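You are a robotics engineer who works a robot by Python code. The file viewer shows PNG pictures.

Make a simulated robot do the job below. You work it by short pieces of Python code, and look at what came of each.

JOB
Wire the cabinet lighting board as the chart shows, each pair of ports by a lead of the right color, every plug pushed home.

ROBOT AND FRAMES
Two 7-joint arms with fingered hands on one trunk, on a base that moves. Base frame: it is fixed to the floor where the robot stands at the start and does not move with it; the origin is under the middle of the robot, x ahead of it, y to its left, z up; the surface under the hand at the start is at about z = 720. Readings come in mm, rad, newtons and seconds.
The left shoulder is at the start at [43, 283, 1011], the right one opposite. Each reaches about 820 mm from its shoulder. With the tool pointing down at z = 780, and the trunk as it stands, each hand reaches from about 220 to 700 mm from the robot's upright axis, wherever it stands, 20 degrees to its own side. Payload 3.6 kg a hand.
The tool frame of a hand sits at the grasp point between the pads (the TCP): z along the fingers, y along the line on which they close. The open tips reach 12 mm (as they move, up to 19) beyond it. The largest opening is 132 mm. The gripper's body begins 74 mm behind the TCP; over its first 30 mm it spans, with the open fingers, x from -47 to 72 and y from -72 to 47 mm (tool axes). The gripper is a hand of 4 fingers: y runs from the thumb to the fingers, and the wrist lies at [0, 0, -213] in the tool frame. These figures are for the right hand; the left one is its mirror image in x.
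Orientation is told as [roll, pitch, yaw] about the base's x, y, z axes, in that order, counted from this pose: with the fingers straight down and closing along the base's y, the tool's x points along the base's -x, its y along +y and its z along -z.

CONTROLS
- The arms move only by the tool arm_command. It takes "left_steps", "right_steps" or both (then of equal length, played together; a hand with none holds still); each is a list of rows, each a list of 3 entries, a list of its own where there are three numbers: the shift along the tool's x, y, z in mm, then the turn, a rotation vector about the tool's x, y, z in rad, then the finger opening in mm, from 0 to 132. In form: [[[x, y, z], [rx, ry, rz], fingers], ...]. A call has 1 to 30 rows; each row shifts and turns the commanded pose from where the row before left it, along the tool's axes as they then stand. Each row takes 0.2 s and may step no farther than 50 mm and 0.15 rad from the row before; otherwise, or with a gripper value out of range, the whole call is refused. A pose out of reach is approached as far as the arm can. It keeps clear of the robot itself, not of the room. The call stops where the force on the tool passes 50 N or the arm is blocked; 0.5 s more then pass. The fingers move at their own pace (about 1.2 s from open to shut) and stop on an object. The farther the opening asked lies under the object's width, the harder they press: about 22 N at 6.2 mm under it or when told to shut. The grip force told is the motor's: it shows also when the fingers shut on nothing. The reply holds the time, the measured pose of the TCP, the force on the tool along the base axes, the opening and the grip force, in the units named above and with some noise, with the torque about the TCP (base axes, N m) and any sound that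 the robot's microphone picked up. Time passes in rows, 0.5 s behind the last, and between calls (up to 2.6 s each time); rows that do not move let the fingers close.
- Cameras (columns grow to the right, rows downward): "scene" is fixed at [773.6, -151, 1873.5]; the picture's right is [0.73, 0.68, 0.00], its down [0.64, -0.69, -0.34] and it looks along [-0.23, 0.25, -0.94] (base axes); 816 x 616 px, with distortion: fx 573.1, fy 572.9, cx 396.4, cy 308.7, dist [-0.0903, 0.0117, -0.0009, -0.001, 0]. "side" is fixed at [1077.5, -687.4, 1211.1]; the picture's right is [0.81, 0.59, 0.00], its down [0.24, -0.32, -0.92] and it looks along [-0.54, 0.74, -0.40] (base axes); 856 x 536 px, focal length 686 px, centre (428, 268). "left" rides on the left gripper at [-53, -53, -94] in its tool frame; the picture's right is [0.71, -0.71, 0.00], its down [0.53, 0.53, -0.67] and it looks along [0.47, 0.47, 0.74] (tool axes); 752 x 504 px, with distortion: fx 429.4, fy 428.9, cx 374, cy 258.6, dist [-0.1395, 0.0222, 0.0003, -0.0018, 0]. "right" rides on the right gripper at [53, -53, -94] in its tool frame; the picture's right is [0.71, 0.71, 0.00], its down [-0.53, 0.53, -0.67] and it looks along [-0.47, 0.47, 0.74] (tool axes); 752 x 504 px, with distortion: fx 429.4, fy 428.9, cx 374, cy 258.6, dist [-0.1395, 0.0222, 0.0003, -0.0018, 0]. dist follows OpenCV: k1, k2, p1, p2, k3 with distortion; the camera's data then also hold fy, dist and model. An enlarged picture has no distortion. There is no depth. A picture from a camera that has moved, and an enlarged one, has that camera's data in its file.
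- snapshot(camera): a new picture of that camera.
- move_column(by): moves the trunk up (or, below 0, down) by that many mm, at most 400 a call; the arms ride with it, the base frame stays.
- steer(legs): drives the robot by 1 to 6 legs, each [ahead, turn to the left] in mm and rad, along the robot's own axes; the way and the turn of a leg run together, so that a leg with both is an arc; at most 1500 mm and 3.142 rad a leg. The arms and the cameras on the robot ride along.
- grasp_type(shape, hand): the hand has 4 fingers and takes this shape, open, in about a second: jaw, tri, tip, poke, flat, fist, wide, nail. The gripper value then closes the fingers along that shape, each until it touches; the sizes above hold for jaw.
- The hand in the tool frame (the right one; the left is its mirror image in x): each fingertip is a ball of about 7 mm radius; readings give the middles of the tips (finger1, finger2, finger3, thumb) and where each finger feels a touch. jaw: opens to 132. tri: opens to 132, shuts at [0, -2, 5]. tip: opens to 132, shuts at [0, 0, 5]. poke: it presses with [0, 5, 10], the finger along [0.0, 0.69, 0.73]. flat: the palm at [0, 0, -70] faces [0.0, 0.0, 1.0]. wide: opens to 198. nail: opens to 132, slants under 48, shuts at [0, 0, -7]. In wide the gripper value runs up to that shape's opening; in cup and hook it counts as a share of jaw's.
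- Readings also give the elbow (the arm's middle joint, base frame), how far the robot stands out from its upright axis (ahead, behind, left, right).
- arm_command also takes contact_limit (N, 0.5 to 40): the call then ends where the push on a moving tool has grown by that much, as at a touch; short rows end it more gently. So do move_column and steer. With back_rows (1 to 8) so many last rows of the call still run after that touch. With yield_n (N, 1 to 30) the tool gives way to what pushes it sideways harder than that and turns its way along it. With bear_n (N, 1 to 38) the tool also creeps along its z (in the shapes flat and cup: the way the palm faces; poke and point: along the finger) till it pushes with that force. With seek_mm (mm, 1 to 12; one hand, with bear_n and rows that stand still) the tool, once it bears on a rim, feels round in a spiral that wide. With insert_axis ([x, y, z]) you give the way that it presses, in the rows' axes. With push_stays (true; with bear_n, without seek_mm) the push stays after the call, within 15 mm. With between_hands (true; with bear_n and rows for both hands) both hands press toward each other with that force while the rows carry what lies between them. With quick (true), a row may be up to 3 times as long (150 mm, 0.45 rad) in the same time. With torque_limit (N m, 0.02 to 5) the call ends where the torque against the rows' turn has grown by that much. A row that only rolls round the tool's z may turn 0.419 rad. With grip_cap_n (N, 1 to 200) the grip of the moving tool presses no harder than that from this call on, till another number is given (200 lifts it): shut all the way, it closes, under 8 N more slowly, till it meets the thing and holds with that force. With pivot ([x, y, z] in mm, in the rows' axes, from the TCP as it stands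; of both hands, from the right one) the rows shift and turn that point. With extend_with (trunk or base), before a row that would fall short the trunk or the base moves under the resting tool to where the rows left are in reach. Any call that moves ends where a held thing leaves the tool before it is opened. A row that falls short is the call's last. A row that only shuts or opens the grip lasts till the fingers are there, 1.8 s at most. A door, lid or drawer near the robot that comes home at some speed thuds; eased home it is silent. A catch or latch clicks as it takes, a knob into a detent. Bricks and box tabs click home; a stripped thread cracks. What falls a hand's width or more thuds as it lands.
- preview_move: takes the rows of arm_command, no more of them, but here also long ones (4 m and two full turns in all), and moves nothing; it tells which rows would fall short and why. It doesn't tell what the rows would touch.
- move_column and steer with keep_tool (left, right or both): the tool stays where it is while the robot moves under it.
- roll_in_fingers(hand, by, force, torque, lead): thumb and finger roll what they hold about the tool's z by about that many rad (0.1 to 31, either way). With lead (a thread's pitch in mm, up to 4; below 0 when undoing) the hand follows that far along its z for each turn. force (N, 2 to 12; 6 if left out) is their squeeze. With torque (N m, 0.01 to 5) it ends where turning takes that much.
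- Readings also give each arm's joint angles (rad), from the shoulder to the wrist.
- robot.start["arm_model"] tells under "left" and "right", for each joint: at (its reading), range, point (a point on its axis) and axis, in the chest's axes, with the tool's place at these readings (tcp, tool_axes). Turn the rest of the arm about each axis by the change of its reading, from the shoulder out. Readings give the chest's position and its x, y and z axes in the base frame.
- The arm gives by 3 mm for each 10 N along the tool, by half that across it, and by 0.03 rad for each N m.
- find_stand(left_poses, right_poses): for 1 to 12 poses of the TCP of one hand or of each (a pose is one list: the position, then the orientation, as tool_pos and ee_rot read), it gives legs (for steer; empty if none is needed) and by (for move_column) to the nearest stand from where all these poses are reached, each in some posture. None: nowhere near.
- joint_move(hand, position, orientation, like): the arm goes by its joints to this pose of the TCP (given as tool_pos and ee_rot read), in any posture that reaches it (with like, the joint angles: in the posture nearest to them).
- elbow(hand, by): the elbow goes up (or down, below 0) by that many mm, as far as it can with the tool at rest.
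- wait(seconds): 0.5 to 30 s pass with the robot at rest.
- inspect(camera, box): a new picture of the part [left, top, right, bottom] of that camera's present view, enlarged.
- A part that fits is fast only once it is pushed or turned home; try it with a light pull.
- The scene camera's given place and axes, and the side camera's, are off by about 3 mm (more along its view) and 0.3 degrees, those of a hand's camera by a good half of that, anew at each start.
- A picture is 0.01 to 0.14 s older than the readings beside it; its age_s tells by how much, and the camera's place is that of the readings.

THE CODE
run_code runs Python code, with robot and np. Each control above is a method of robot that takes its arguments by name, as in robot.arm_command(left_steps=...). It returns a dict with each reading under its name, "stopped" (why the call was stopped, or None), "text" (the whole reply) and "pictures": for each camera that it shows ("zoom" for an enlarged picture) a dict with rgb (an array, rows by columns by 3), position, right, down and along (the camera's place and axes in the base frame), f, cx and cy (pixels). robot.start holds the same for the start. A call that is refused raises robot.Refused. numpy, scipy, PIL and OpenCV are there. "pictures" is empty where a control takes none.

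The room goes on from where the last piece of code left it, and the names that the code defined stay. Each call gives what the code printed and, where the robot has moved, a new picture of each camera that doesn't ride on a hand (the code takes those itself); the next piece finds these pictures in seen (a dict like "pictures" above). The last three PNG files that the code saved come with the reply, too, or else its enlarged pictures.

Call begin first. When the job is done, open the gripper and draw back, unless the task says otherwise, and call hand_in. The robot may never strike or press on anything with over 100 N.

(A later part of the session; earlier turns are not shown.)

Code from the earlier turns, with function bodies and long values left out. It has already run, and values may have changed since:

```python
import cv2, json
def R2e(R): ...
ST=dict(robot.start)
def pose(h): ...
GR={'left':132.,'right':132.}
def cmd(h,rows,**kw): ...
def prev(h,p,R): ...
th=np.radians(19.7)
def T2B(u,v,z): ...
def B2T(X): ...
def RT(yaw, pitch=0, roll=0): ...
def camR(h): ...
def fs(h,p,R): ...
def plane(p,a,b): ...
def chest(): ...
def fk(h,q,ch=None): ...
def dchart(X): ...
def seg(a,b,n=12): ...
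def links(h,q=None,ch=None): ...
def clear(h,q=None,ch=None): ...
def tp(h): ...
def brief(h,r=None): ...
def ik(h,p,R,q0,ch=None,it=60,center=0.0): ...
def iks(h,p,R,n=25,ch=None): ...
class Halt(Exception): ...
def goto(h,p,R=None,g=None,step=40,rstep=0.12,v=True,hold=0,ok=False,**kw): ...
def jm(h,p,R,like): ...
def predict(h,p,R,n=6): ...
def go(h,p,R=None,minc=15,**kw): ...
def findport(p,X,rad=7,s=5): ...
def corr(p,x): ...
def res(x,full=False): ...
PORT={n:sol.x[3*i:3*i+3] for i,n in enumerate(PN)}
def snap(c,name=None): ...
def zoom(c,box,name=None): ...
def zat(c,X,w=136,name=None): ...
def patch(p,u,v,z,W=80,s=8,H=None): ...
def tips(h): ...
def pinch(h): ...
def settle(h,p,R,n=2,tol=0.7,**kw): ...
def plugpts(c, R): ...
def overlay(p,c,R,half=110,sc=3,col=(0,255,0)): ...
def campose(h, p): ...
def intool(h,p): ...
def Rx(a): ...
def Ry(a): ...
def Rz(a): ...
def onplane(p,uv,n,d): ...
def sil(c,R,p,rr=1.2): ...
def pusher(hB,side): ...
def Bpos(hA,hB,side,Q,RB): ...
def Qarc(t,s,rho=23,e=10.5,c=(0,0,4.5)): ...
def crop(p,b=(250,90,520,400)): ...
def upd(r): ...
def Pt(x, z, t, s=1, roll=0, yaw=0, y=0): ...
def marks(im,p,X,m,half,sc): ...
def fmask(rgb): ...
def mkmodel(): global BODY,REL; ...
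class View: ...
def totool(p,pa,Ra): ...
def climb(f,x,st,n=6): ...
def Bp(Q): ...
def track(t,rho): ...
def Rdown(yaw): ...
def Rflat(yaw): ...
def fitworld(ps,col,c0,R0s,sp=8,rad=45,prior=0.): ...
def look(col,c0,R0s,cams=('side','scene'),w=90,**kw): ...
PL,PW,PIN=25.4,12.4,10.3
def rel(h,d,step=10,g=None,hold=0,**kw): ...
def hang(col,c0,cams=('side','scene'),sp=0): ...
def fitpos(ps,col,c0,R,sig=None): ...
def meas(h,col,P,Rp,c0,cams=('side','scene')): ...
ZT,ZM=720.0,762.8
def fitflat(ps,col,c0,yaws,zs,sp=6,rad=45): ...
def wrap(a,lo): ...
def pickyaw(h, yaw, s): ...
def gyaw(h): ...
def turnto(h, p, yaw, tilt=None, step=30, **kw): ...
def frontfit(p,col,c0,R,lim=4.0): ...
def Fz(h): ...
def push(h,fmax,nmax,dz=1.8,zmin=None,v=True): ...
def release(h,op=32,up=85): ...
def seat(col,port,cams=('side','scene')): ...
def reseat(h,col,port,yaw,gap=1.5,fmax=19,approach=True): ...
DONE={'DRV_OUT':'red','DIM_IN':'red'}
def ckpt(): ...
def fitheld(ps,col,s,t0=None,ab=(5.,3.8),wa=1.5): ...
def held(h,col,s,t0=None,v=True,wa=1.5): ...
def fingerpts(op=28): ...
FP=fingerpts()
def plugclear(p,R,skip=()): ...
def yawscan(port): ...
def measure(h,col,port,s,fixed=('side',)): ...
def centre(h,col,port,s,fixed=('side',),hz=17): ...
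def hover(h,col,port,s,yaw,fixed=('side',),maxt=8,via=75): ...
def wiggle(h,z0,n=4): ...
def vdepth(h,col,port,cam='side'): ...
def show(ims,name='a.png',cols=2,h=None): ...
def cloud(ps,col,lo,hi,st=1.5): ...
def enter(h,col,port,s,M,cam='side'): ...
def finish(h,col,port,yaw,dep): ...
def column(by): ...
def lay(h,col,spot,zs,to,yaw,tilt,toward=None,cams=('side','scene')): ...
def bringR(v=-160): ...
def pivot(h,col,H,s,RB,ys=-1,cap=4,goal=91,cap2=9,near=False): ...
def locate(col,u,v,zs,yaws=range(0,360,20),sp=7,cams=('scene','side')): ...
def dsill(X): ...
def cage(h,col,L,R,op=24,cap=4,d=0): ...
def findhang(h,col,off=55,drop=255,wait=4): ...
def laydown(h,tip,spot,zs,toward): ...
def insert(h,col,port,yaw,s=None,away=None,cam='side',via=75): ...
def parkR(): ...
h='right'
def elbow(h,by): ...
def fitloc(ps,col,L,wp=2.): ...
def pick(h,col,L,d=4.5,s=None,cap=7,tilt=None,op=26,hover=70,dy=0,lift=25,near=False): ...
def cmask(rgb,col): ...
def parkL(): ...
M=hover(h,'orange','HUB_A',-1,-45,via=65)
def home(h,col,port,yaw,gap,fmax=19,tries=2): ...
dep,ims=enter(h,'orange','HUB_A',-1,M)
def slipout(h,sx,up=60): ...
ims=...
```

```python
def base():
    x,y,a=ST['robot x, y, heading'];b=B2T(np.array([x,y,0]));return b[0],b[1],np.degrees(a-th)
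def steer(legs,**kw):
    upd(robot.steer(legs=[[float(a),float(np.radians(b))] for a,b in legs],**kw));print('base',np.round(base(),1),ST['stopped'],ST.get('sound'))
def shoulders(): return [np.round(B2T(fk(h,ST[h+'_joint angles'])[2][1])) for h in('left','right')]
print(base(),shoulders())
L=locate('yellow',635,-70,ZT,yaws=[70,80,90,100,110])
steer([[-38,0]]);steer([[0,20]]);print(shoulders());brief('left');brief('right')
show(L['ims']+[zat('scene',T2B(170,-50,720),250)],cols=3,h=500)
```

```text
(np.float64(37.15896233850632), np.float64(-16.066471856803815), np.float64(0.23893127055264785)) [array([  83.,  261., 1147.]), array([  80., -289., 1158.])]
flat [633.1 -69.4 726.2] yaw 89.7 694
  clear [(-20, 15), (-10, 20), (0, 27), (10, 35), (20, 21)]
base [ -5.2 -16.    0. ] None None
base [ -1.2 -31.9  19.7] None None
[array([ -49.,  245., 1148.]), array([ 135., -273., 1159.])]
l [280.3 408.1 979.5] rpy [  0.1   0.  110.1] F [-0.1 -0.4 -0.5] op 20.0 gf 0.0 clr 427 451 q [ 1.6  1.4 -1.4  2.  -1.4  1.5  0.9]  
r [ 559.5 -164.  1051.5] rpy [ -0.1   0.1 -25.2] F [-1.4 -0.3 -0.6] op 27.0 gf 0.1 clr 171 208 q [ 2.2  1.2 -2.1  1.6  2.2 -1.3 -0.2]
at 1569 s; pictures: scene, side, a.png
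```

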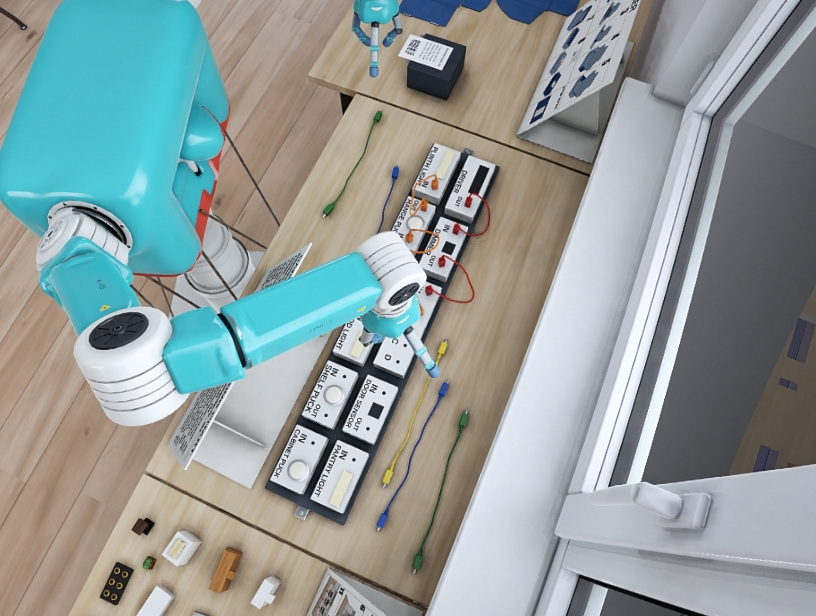

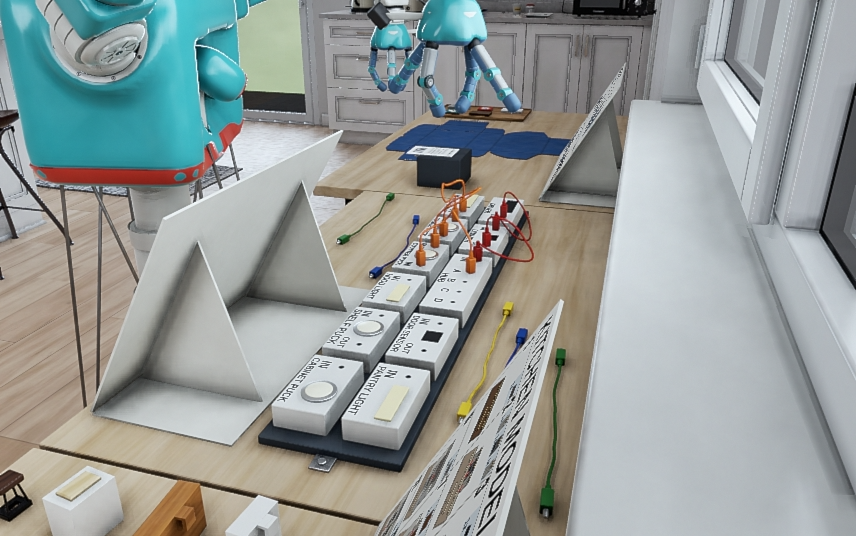

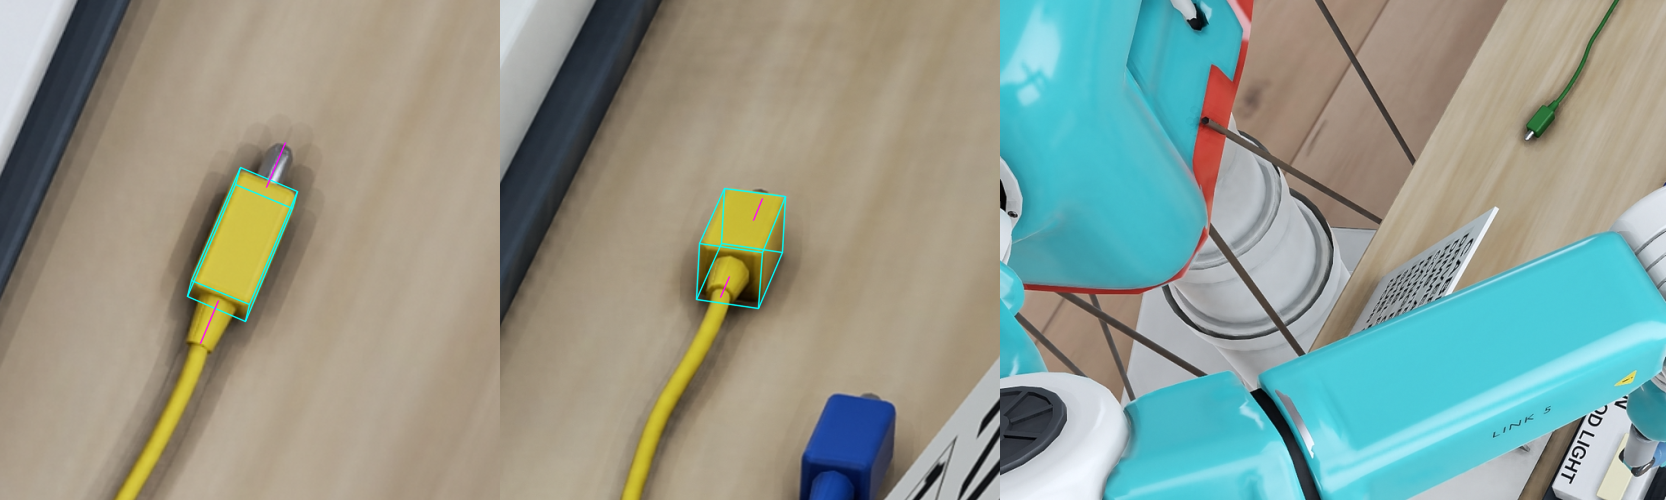

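```python
def boardclear(p,R,op=26):
    F_=FP.copy();k=np.abs(F_[:,1])>5;F_[k,1]+=np.sign(F_[k,1])*(op-26)/2*np.interp(F_[k,2],[-75,-35,5],[0,0.6,1])
    X=np.array([B2T(x) for x in p+F_@R.T]);m=1e3
    for lo,hi in(([432,-445,700],[587,365,763]),([428,-470,700],[592,390,732])):
        m=min(m,np.linalg.norm(np.maximum(np.maximum(lo-X,X-np.array(hi)),0),axis=1).min()-8.5)
    return m
h='right';GR[h]=20
column(-35)
turnto(h,T2B(625,-110,930),90);brief(h)
for t in(0,6,10,14):
    R=RT(90)@Rx(-t);tg=L['c']+[0,0,1.5+t*0.2]-R@np.array([0,0,4.7]);print(t,B2T(R[:,2]*100),round(boardclear(tg,R,20),1),predict(h,tg,R)[:2])
go(h,T2B(635,-85,850),None,hold=1)
p=snap(h)
for n in('HUB_B','HUB_C','HUB_D'):
    f=findport(p,PORT[n]);print(n,None if f is None else B2T(f[1]-PORT[n]))
show([p,patch(p,585,-90,ZM,W=120,s=5)],h=500)
```

```text
column None [  10.7  -27.4 1094.7] {'upper': (115, 367), 'fore': (152, 303), 'hand': (156, 192), 'cam': (155, 320)} {'upper': (462, 708), 'fore': (459, 488), 'hand': (423, 447), 'cam': (528, 446)}
r [ 625.5 -110.4  933. ] rpy [-0.1  0.1 90. ] F [-0.5 -0.7  0.8] op 18.8 gf 0.0 clr 79 102 q [ 1.4  0.9 -1.2  1.3  1.6 -1.6 -2.1]  
0 [   0.    0. -100.] -6.1 ([0, 62], np.float64(0.00010824802927575628))
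6 [-10.5   0.  -99.5] -0.2 ([-2, 54], np.float64(0.0003344268885439301))
10 [-17.4   0.  -98.5] 3.9 ([-4, 49], np.float64(0.00028063819429218395))
14 [-24.2   0.  -97. ] 7.5 ([-5, 45], np.float64(0.011998285624108927))
r [632.9 -84.8 849. ] rpy [ 0.1  0.1 90. ] F [-0.5 -0.  -0.3] op 18.8 gf 0.0 clr 46 61 q [ 1.3  0.8 -1.2  1.2  1.5 -1.5 -2.2]  
HUB_B [-0.6  0.1  0. ]
HUB_C [-0.6  0.1  0. ]
HUB_D [-0.8  0.   0. ]
at 1576 s; pictures: scene, side, a.png
```

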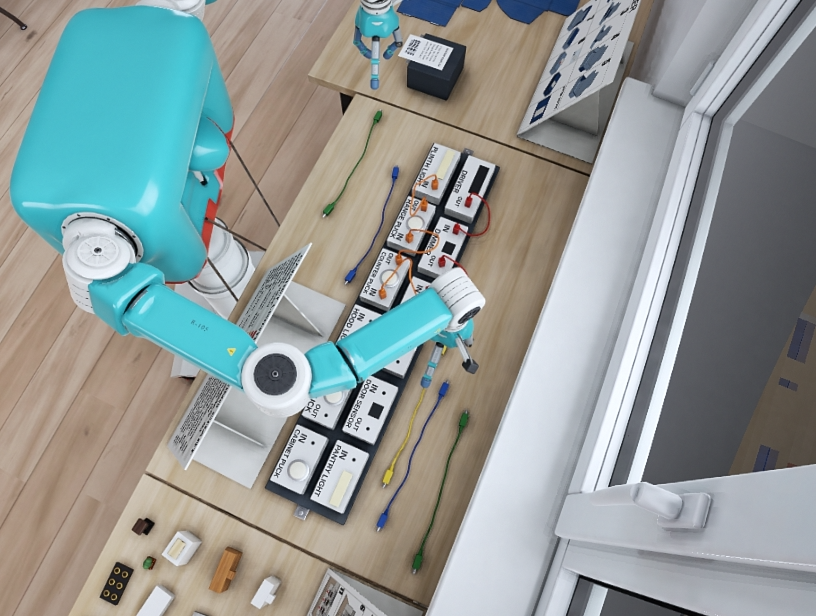

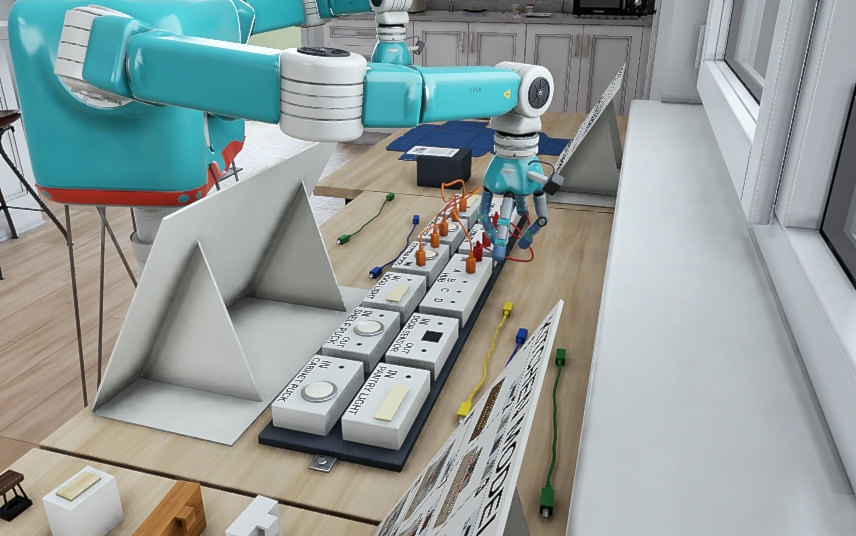

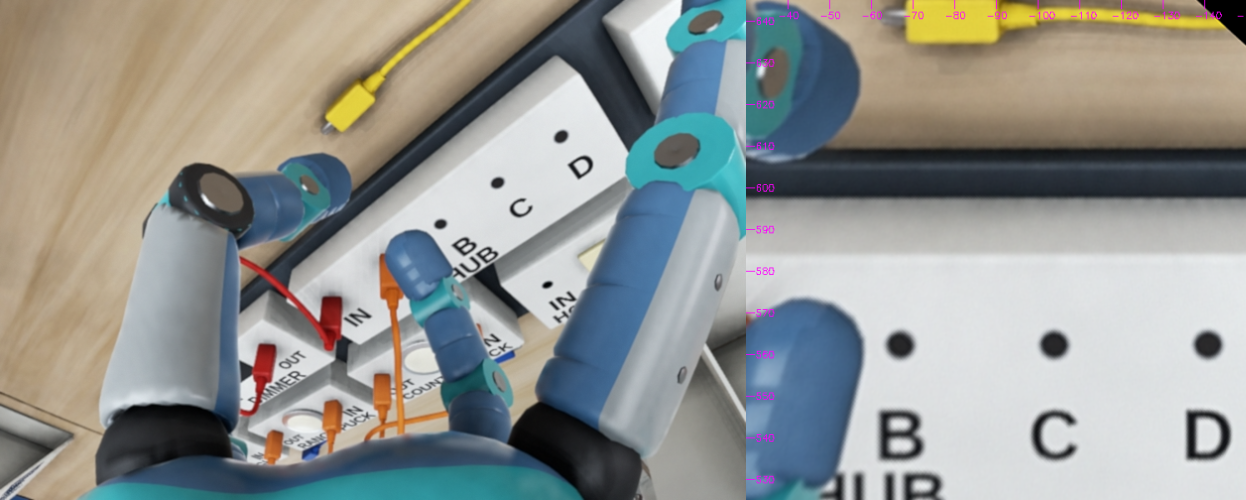

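```python
elbow(h,85)
R=RT(90)@Rx(-9);tg=L['c']+[0,0,3]-R@np.array([0,0,4.7]);print(predict(h,tg,R))
go(h,tg+[0,0,60],R,step=10)
im1=cage(h,'yellow',L,R,op=20)
rel(h,T2B(14,0,0),step=3,contact_limit=5);brief(h)
cmd(h,[[[0,0,0],[0,0,0],20]]*3);rel(h,[0,0,40],step=10)
p=tp(h);L=fitflat([snap(h)],'yellow',T2B(p[0],p[1],726),[70,80,90,100,110],ZT,sp=3)
print(boardclear(L['c']+[0,0,5.5],RT(L['yaw']),22),predict(h,L['c']+[0,0,5],RT(90)))
show([im1]+L['ims'],cols=4,h=450)
```

```text
r [632.9 -85.1 850.9] rpy [ 0.  -0.1 89.9] F [-0.5 -0.3 -0.1] op 18.8 gf 0.2 clr 111 61 q [ 1.7  0.8 -1.9  1.2  2.  -1.1 -2.2]  
  elbow [ 448.5 -283.6 1173.3]
([23, 50], np.float64(0.0006191364825830539), array([ 1.4,  0.5, -1.8,  0.5,  2.1, -1.3, -2.5]))
r [635.6 -69.8 791.6] rpy [ 8.8 -0.2 89.9] F [ 1.2 -0.4 -0.3] op 18.8 gf 0.0 clr 59 42 q [ 1.5  0.6 -1.8  0.8  2.1 -1.3 -2.4]  
flat [630.8 -68.3 726.2] yaw 90.0 372
touch [632.6 -67.3 735.7] stopped in row 8 (right hand): the force on the tool changed by as much as was asked; the commanded pose now lies on the row's line, as far along as the tool got
r [631.9 -67.2 735.4] rpy [ 8.9  0.  90.5] F [0.7 0.7 1. ] op 8.9 gf 3.6 clr 30 64 q [ 1.4  0.5 -1.8  0.7  2.1 -1.2 -2.5]  
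r [646.5 -66.3 735.8] rpy [ 9.  -0.1 90.5] F [ 0.2 -0.7  0.4] op 9.0 gf 3.6 clr 13 51 q [ 1.4  0.4 -1.8  0.4  2.1 -1.3 -2.6]  
flat [645.1 -70.3 726.2] yaw 89.2 492
2.45061776316561 ([40, 36], np.float64(0.0007467503670745753), array([ 1.5,  0.6, -1.9,  0.9,  2. , -1.1, -2.3]))
at 1591 s; pictures: scene, side, a.png
```

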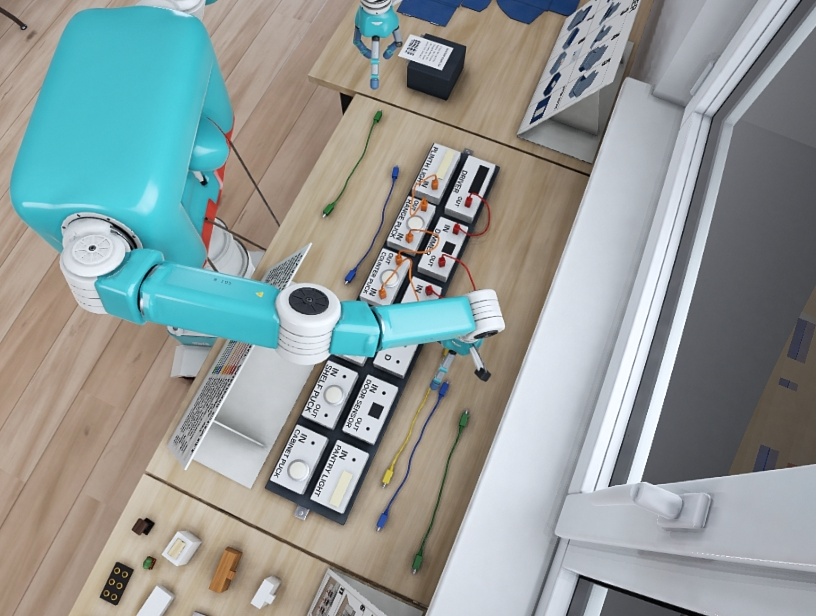

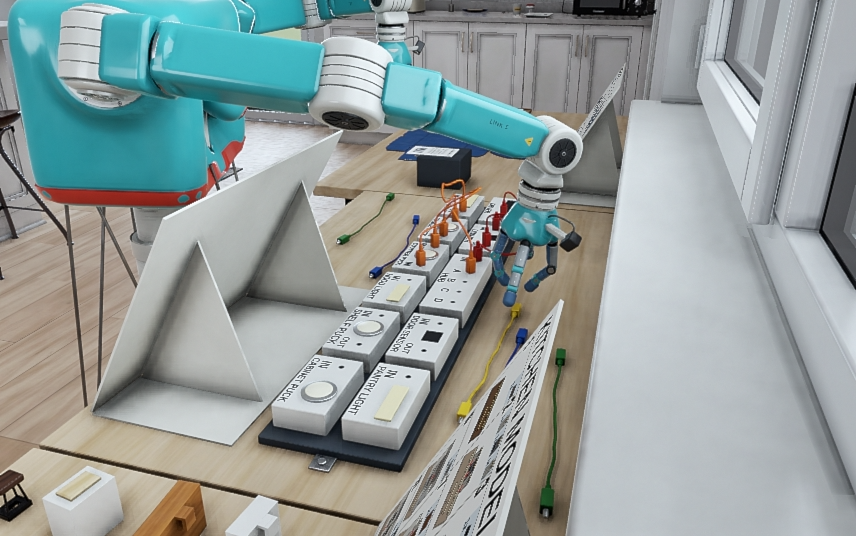

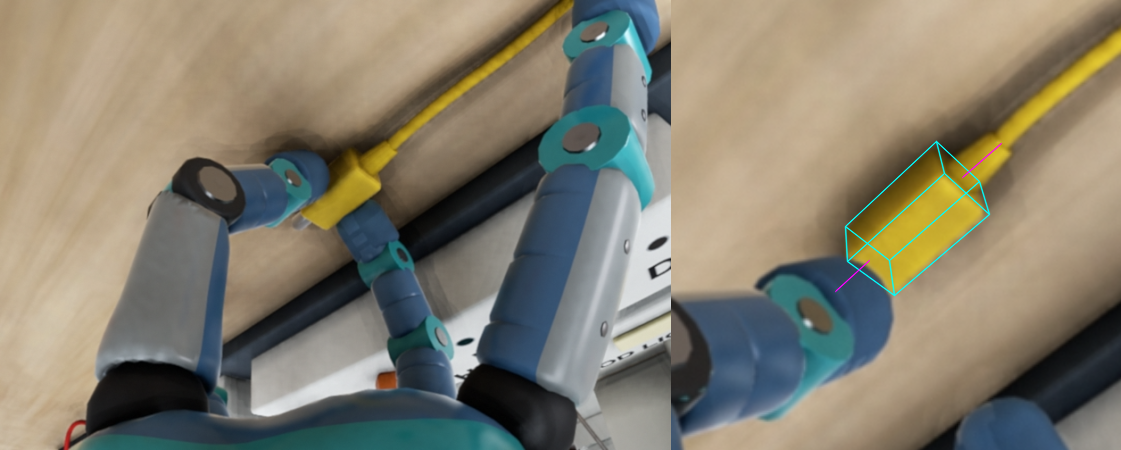

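```python
H=pick(h,'yellow',L,d=5.5,op=21,hover=45);brief(h)
go(h,T2B(642,-100,830),None,step=12,v=False)
column(35)
go(h,T2B(635,-230,960),None,step=12)
go(h,T2B(625,-260,1030),None,step=8,v=False)
go(h,T2B(610,-255,1085),None,step=8)
H2=held(h,'yellow',-1,0)
show(H['ims']+H2['ims'],cols=3,h=400)
```

```text
clearance to plugs 39
  loc [644.8 -69.9 726.2] yaw 90.3 353
  loc [645.  -69.2 726.2] yaw 89.7 380
  touch at 12.1 held [4.5 2.9 2.8 0.5 2.1 0.3] tip [-27.3   0.4   4.7] 317 op 8.8
r [645.2 -75.7 758.1] rpy [-0.1 -0.3 90.3] F [-0.3 -0.1  0.1] op 8.8 gf 7.3 clr 56 52 q [ 1.5  0.7 -1.9  1.   2.  -1.1 -2.3]  
column None [   6.4  -28.2 1131.4] {'upper': (59, 302), 'fore': (85, 137), 'hand': (223, 88), 'cam': (311, 54)} {'upper': (480, 710), 'fore': (472, 503), 'hand': (428, 452), 'cam': (534, 455)}
r [ 634.7 -229.8  960.6] rpy [-0.1 -0.3 90.3] F [-0.4  0.6  0.7] op 8.7 gf 6.5 clr 96 102 q [ 1.2  1.2 -0.9  1.4  1.5 -1.7 -2.3]  
r [ 613.3 -255.  1085.5] rpy [-0.1 -0.3 90.3] F [-0.2 -0.8  0. ] op 8.8 gf 6.8 clr 152 189 q [ 1.5  1.3 -1.   1.4  1.7 -1.9 -2.3]  
held [ 4.6  3.   0.4  0.4  5.7 -1. ] tip [-27.6   0.8   3.6] 290 op 8.8
at 1611 s; pictures: scene, side, a.png
```

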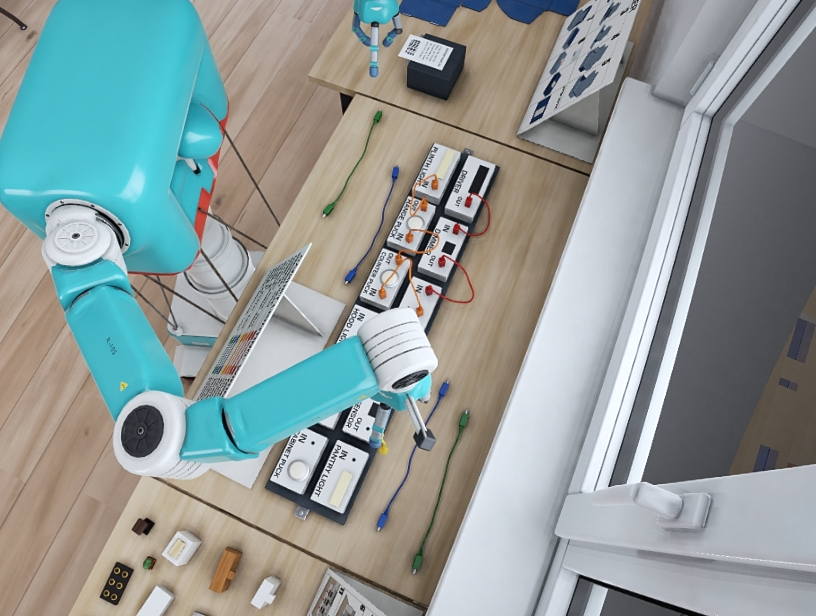

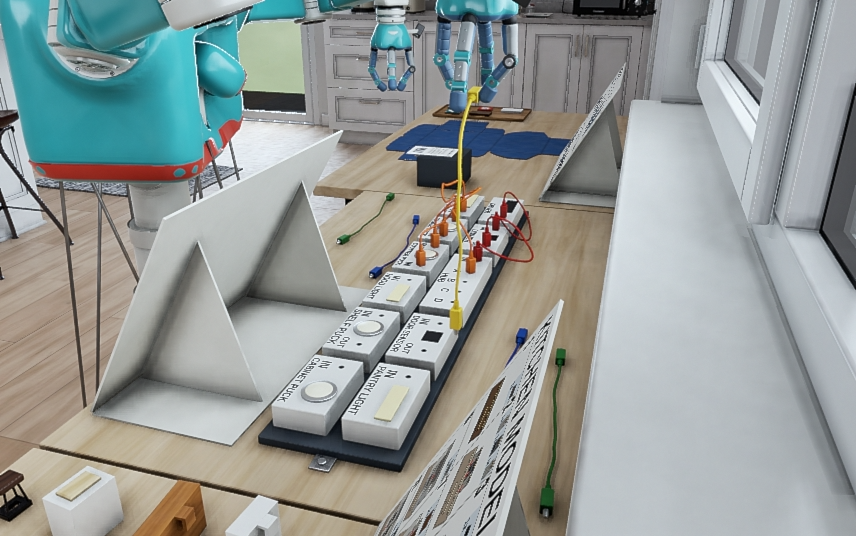

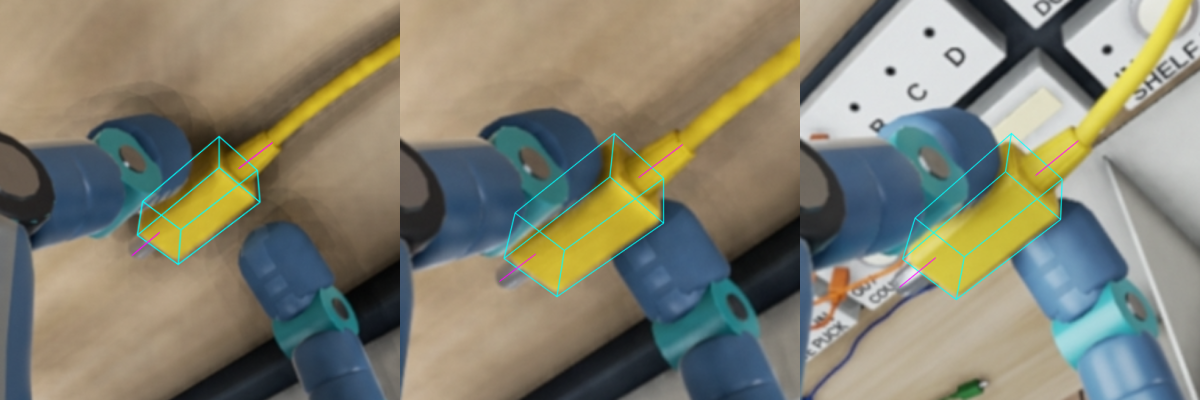

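```python
def go(h,p,R=None,minc=15,**kw):
    if R is None: R=pose(h)[1]
    m,e,q=predict(h,p,R)
    if h=='right' and m[0]<50:
        upd(robot.elbow(hand=h,by=70));m0=m;m,e,q=predict(h,p,R);print('  elbow up',m0[0],'->',m[0])
    if min(m)<minc or (h=='right' and m[0]<15): raise Halt(f'clearance {m} e {e} q {q}')
    return goto(h,p,R,**kw)
go(h,T2B(552,-192,1085),None,step=6)
steer([[0,-19.7]],keep_tool='right');brief(h)
b=base();steer([[34-b[0],0]],keep_tool='right');brief(h);brief('left');print(shoulders())
F=findhang(h,'yellow');show(F['ims'],h=400)
```

```text
r [ 550.1 -190.3 1083.8] rpy [-0.1 -0.3 90.3] F [ 0.  -0.5 -0.5] op 8.8 gf 7.3 clr 151 235 q [ 1.5  1.3 -1.   1.7  1.8 -1.9 -2. ]  
base [ -0.3 -15.6   0.2] None None
r [ 550.5 -192.1 1084.5] rpy [ 0.1 -0.2 90.1] F [-0.8  0.5 -0.7] op 8.2 gf 7.2 clr 166 234 q [ 1.7  0.7 -1.1  1.2  1.6 -1.9 -2.3]  
base [ 35.5 -10.9   0.2] None None
r [ 551.1 -191.8 1084. ] rpy [ 0.  -0.2 90.1] F [ 0.4 -0.   0.3] op 8.2 gf 6.8 clr 159 235 q [ 1.6  0.8 -1.   1.4  1.7 -1.9 -2.2]  
l [446.7 287.9 980. ] rpy [ 0.3  0.  90.3] F [-0.7 -0.6 -0.2] op 20.0 gf 0.1 clr 309 277 q [ 1.1  1.2 -0.8  2.  -1.5  1.8  1. ]  
[array([  77.,  268., 1145.]), array([  83., -288., 1155.])]
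plug c [ 550.7 -246.3  827.7] tip [ 550.7 -246.   804.7] axis [  -0.    1. -100.] 578
  hang offset [   0.9  -52.9 -278.9]
at 1628 s; pictures: scene, side, a.png
```

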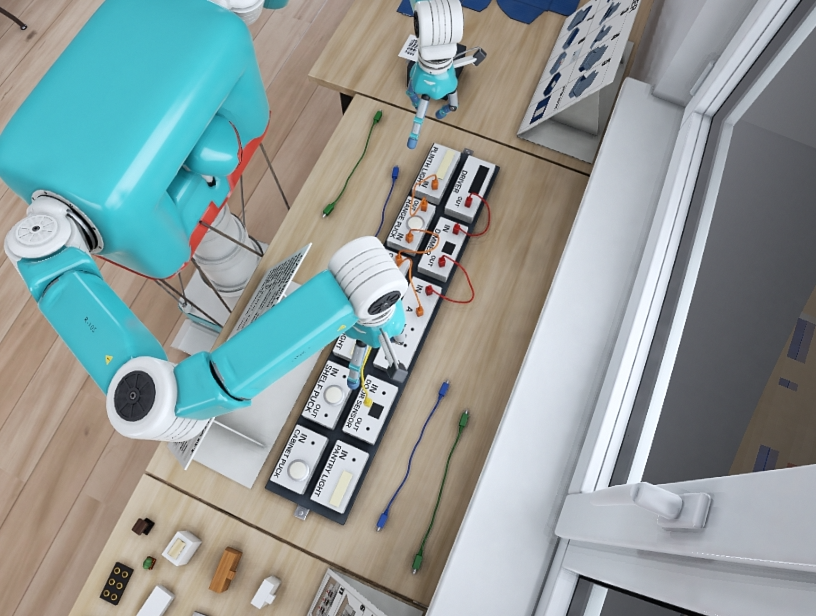

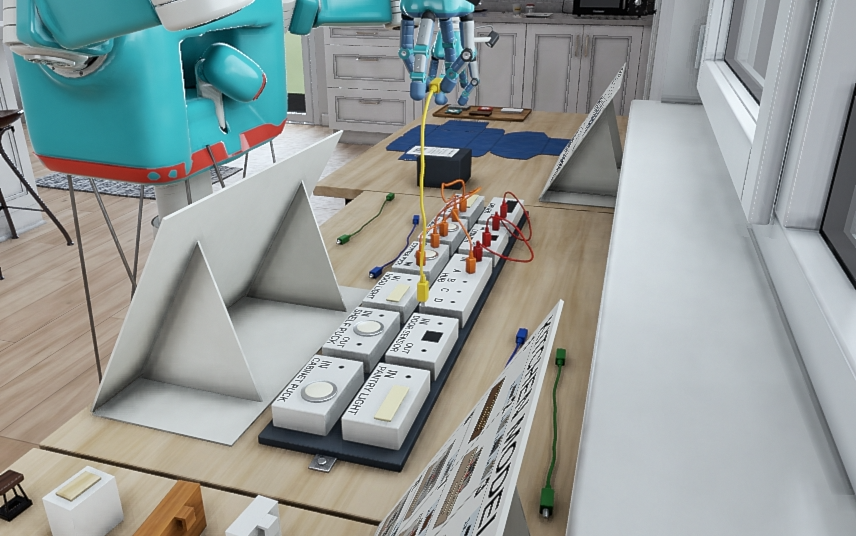

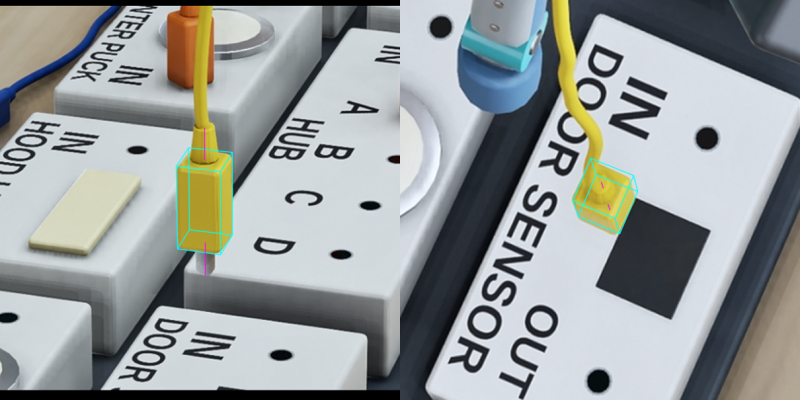

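```python
laydown(h,F['tip'],T2B(541,-258,0),ZM,T2B(541,0,0))
turnto(h,T2B(540,-125,900),0,Rx(-40),step=12);brief(h)
H=held(h,'yellow',-1);yawscan('HUB_B');yawscan('HOOD_IN')
show([zat('side',T2B(540,-160,820),300),zat('scene',T2B(540,-160,820),220)]+H['ims'],cols=3,h=450)
```

```text
elbow up 35 -> 97
r [ 539.5 -126.1  900.1] rpy [39.9  0.1  0. ] F [ 0.5  0.1 -0.8] op 8.2 gf 7.2 clr 96 189 q [ 1.5  1.  -1.6  1.6  2.3 -0.7 -1.1]  
held [ 4.6  3.6  6.4 -0.1 -1.5 -1. ] tip [-27.    0.3   7.1] 205 op 8.2
HUB_B -90:-15 -80:-1 -70:13 -60:14 -50:10 -40:5 -30:-10 -20:-6 -10:-10 0:-15 10:-10 20:-4 30:1 40:6 50:11 60:15 70:12 80:-2
HOOD_IN -90:-8 -80:-3 -70:6 -60:16 -50:26 -40:22 -30:16 -20:9 -10:5 0:3 10:5 20:5 30:-8 40:-2 50:12 60:16 70:6 80:-3
at 1644 s; pictures: scene, side, a.png
```

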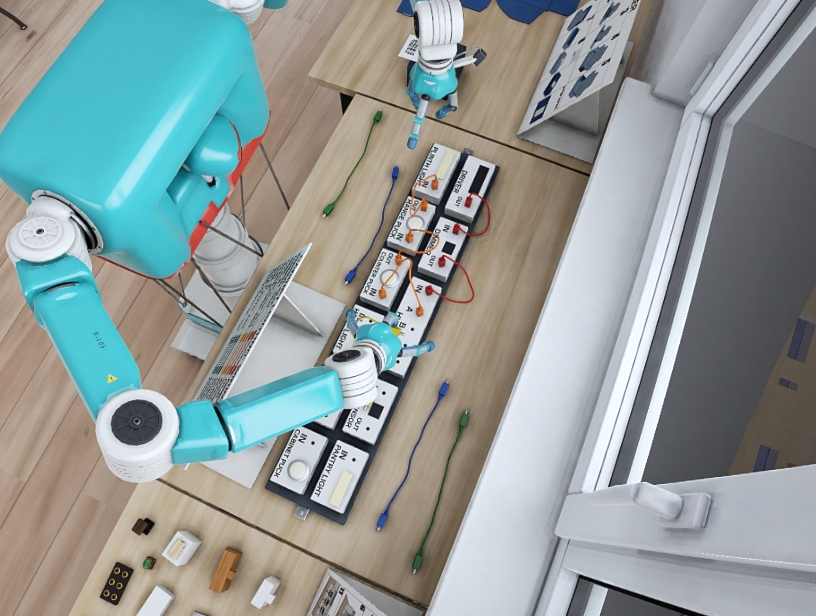

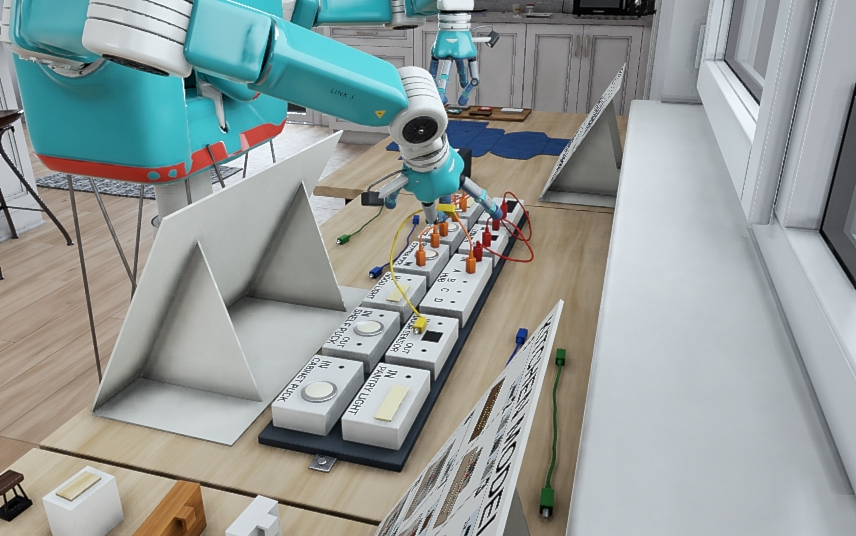

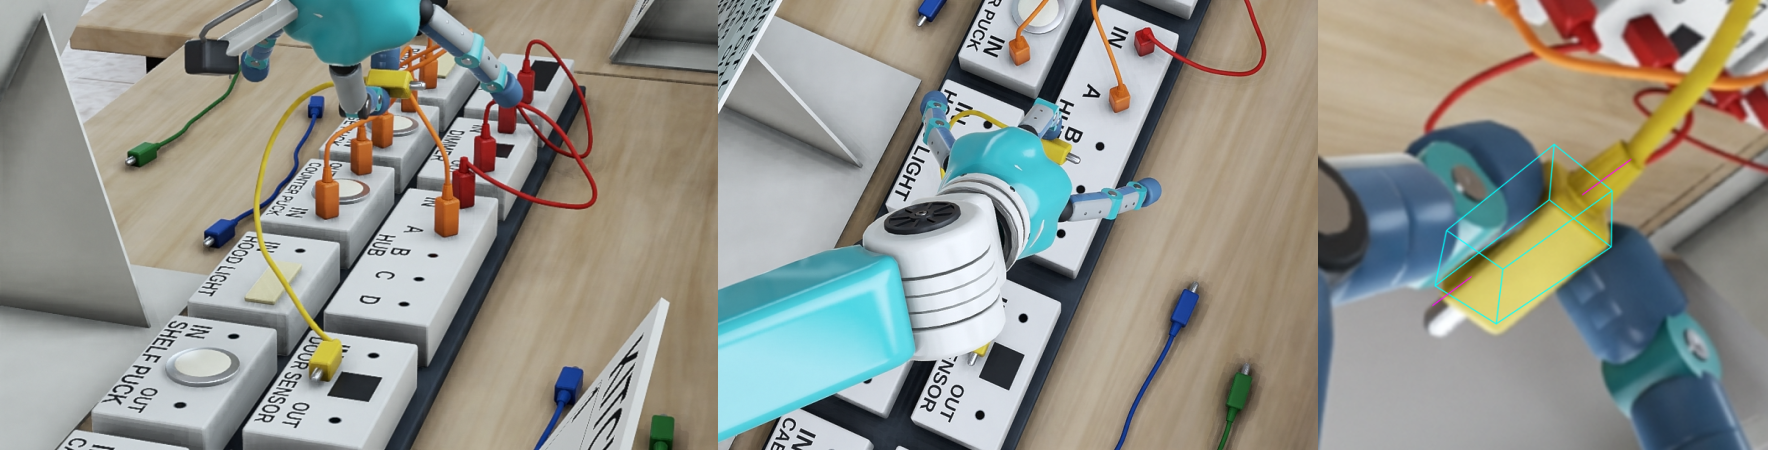

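```python
p=snap(h);hsv=cv2.cvtColor(cv2.GaussianBlur(p['rgb'],(5,5),1),cv2.COLOR_RGB2HSV)
print([hsv[y,x].tolist() for x,y in[(345,255),(335,265),(355,245),(370,235),(385,210),(200,150)]])
_cm0=cmask
def cmask(rgb,col):
    if col!='yellow': return _cm0(rgb,col)
    hsv=cv2.cvtColor(cv2.GaussianBlur(rgb,(3,3),0.6),cv2.COLOR_RGB2HSV).astype(int);H,S,Vv=hsv[...,0],hsv[...,1],hsv[...,2]
    return ((H>=21)&(H<=34)&(S>125)&(Vv>40))|((H>=23)&(H<=34)&(S>80)&(Vv>170))
H=held(h,'yellow',-1)
assert H['score']>260
GR['left']=20
def bringL(v=80): turnto('left',T2B(520,v+90,970),90);go('left',T2B(545,v,950),None,v=False)
bringL();H=pivot(h,'yellow',H,-1,RT(90),ys=1);parkL()
show(H['seq'],cols=5,h=330)
```

```text
[[30, 120, 255], [30, 117, 255], [28, 123, 255], [29, 126, 255], [24, 203, 185], [18, 63, 224]]
held [ 4.3  2.8 -1.2  0.2  1.6 -0.9] tip [-27.4   0.6   2.7] 316 op 8.2
  pivot 1:0(2N) 18:5(1N) 35:32(1N) 52:50(0N) 69:64(1N) 85:98(1N)
held [ 5.1  4.2 93.6  0.2 -0.2 -0.5] tip [ 5.9  0.2 28.2] 269 op 6.4
at 1665 s; pictures: scene, side, a.png
```

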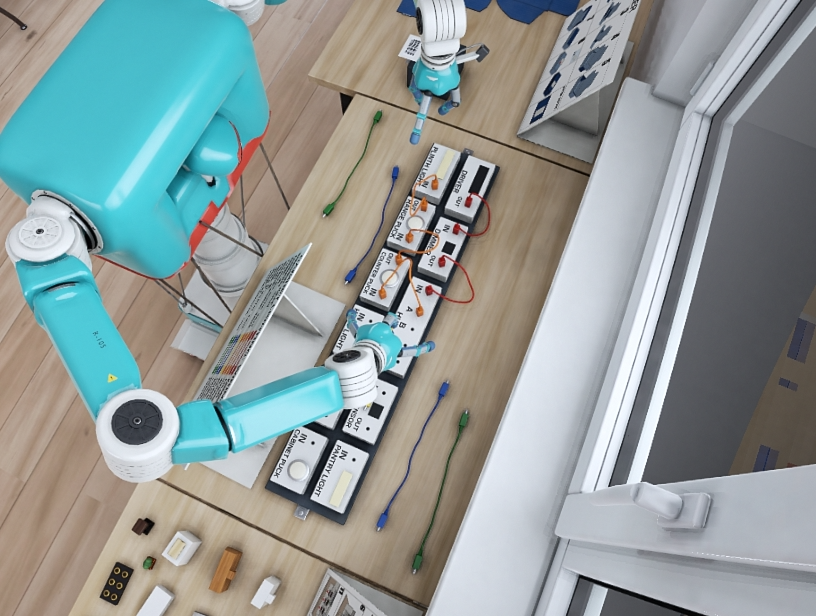

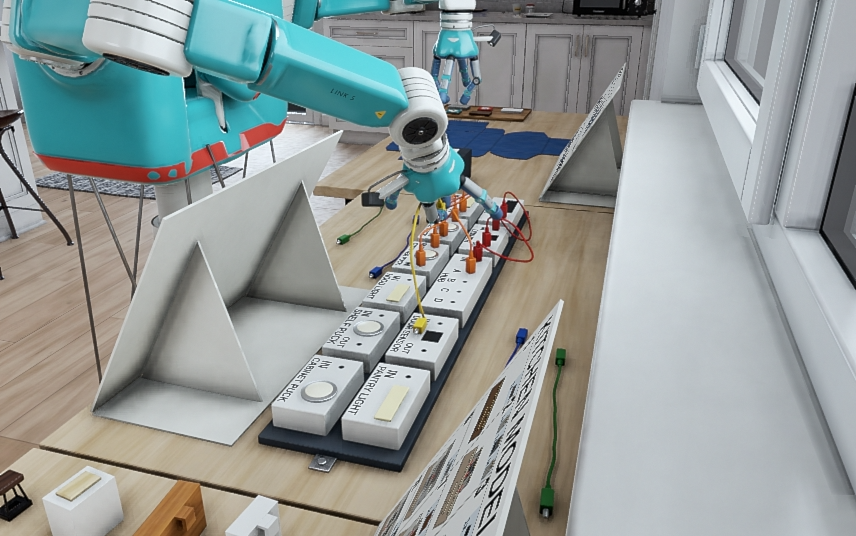

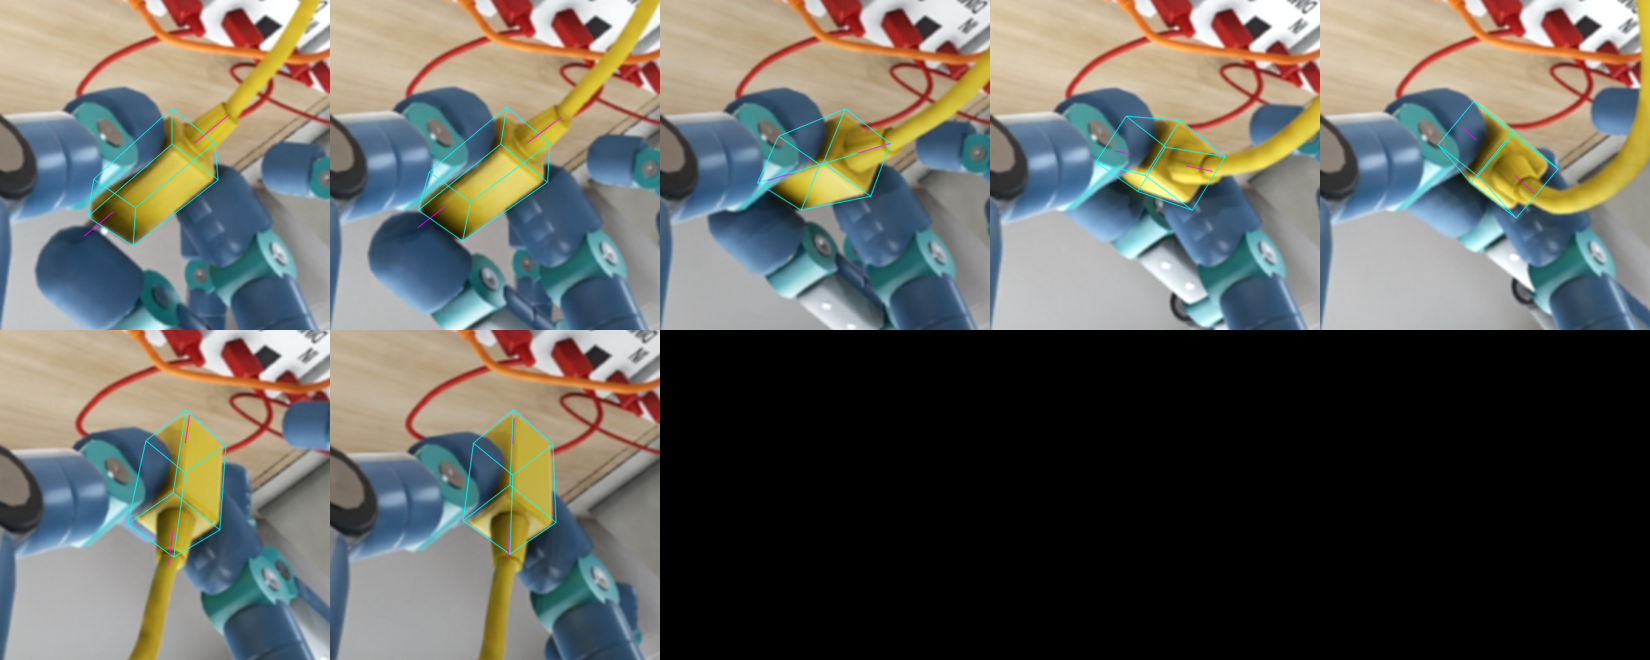

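```python
turnto(h,T2B(555,-105,870),55,step=10)
M=hover(h,'yellow','HUB_B',-1,55,via=55);brief(h)
show(M['ims']+[snap(h),zat('side',PORT['HUB_B']+[0,0,20],190)],cols=2,h=450)
```

```text
e [ 0.6  0.9 17. ] | pose [-0.7  0.8 18.1] hand 1.4 side [ 1.5 -1.4] 0.91 0.01 | [ 5.9  3.5 93.7] ax [-1. -1.]
  e [ 0.8  0.9 17.2] | pose [ 0.4  1.  17.9] hand 0.3 side [ 0.4 -0.9] 0.92 0.00 | [ 5.9  3.5 93.7] ax [-1. -1.]
  e [-0.4 -0.7 17.1] | pose [-1.  -0.7 17.9] hand 0.6 side [ 0.7 -1. ] 0.91 0.00 | [ 5.8  3.5 93.9] ax [-1. -1.]
  e [-0.3 -0.6 17.3] | pose [-1.  -0.6 18. ] hand 0.6 side [ 0.7 -0.8] 0.91 0.00 | [ 5.8  3.6 93.8] ax [-1. -1.]
r [564.4 -64.3 810.3] rpy [-0.  -2.5 54.9] F [ 0.4 -0.6  0.2] op 5.7 gf 9.2 clr 102 166 q [ 1.7  0.4 -1.9  1.1  1.9 -1.  -1.5]
at 1673 s; pictures: scene, side, a.png
```

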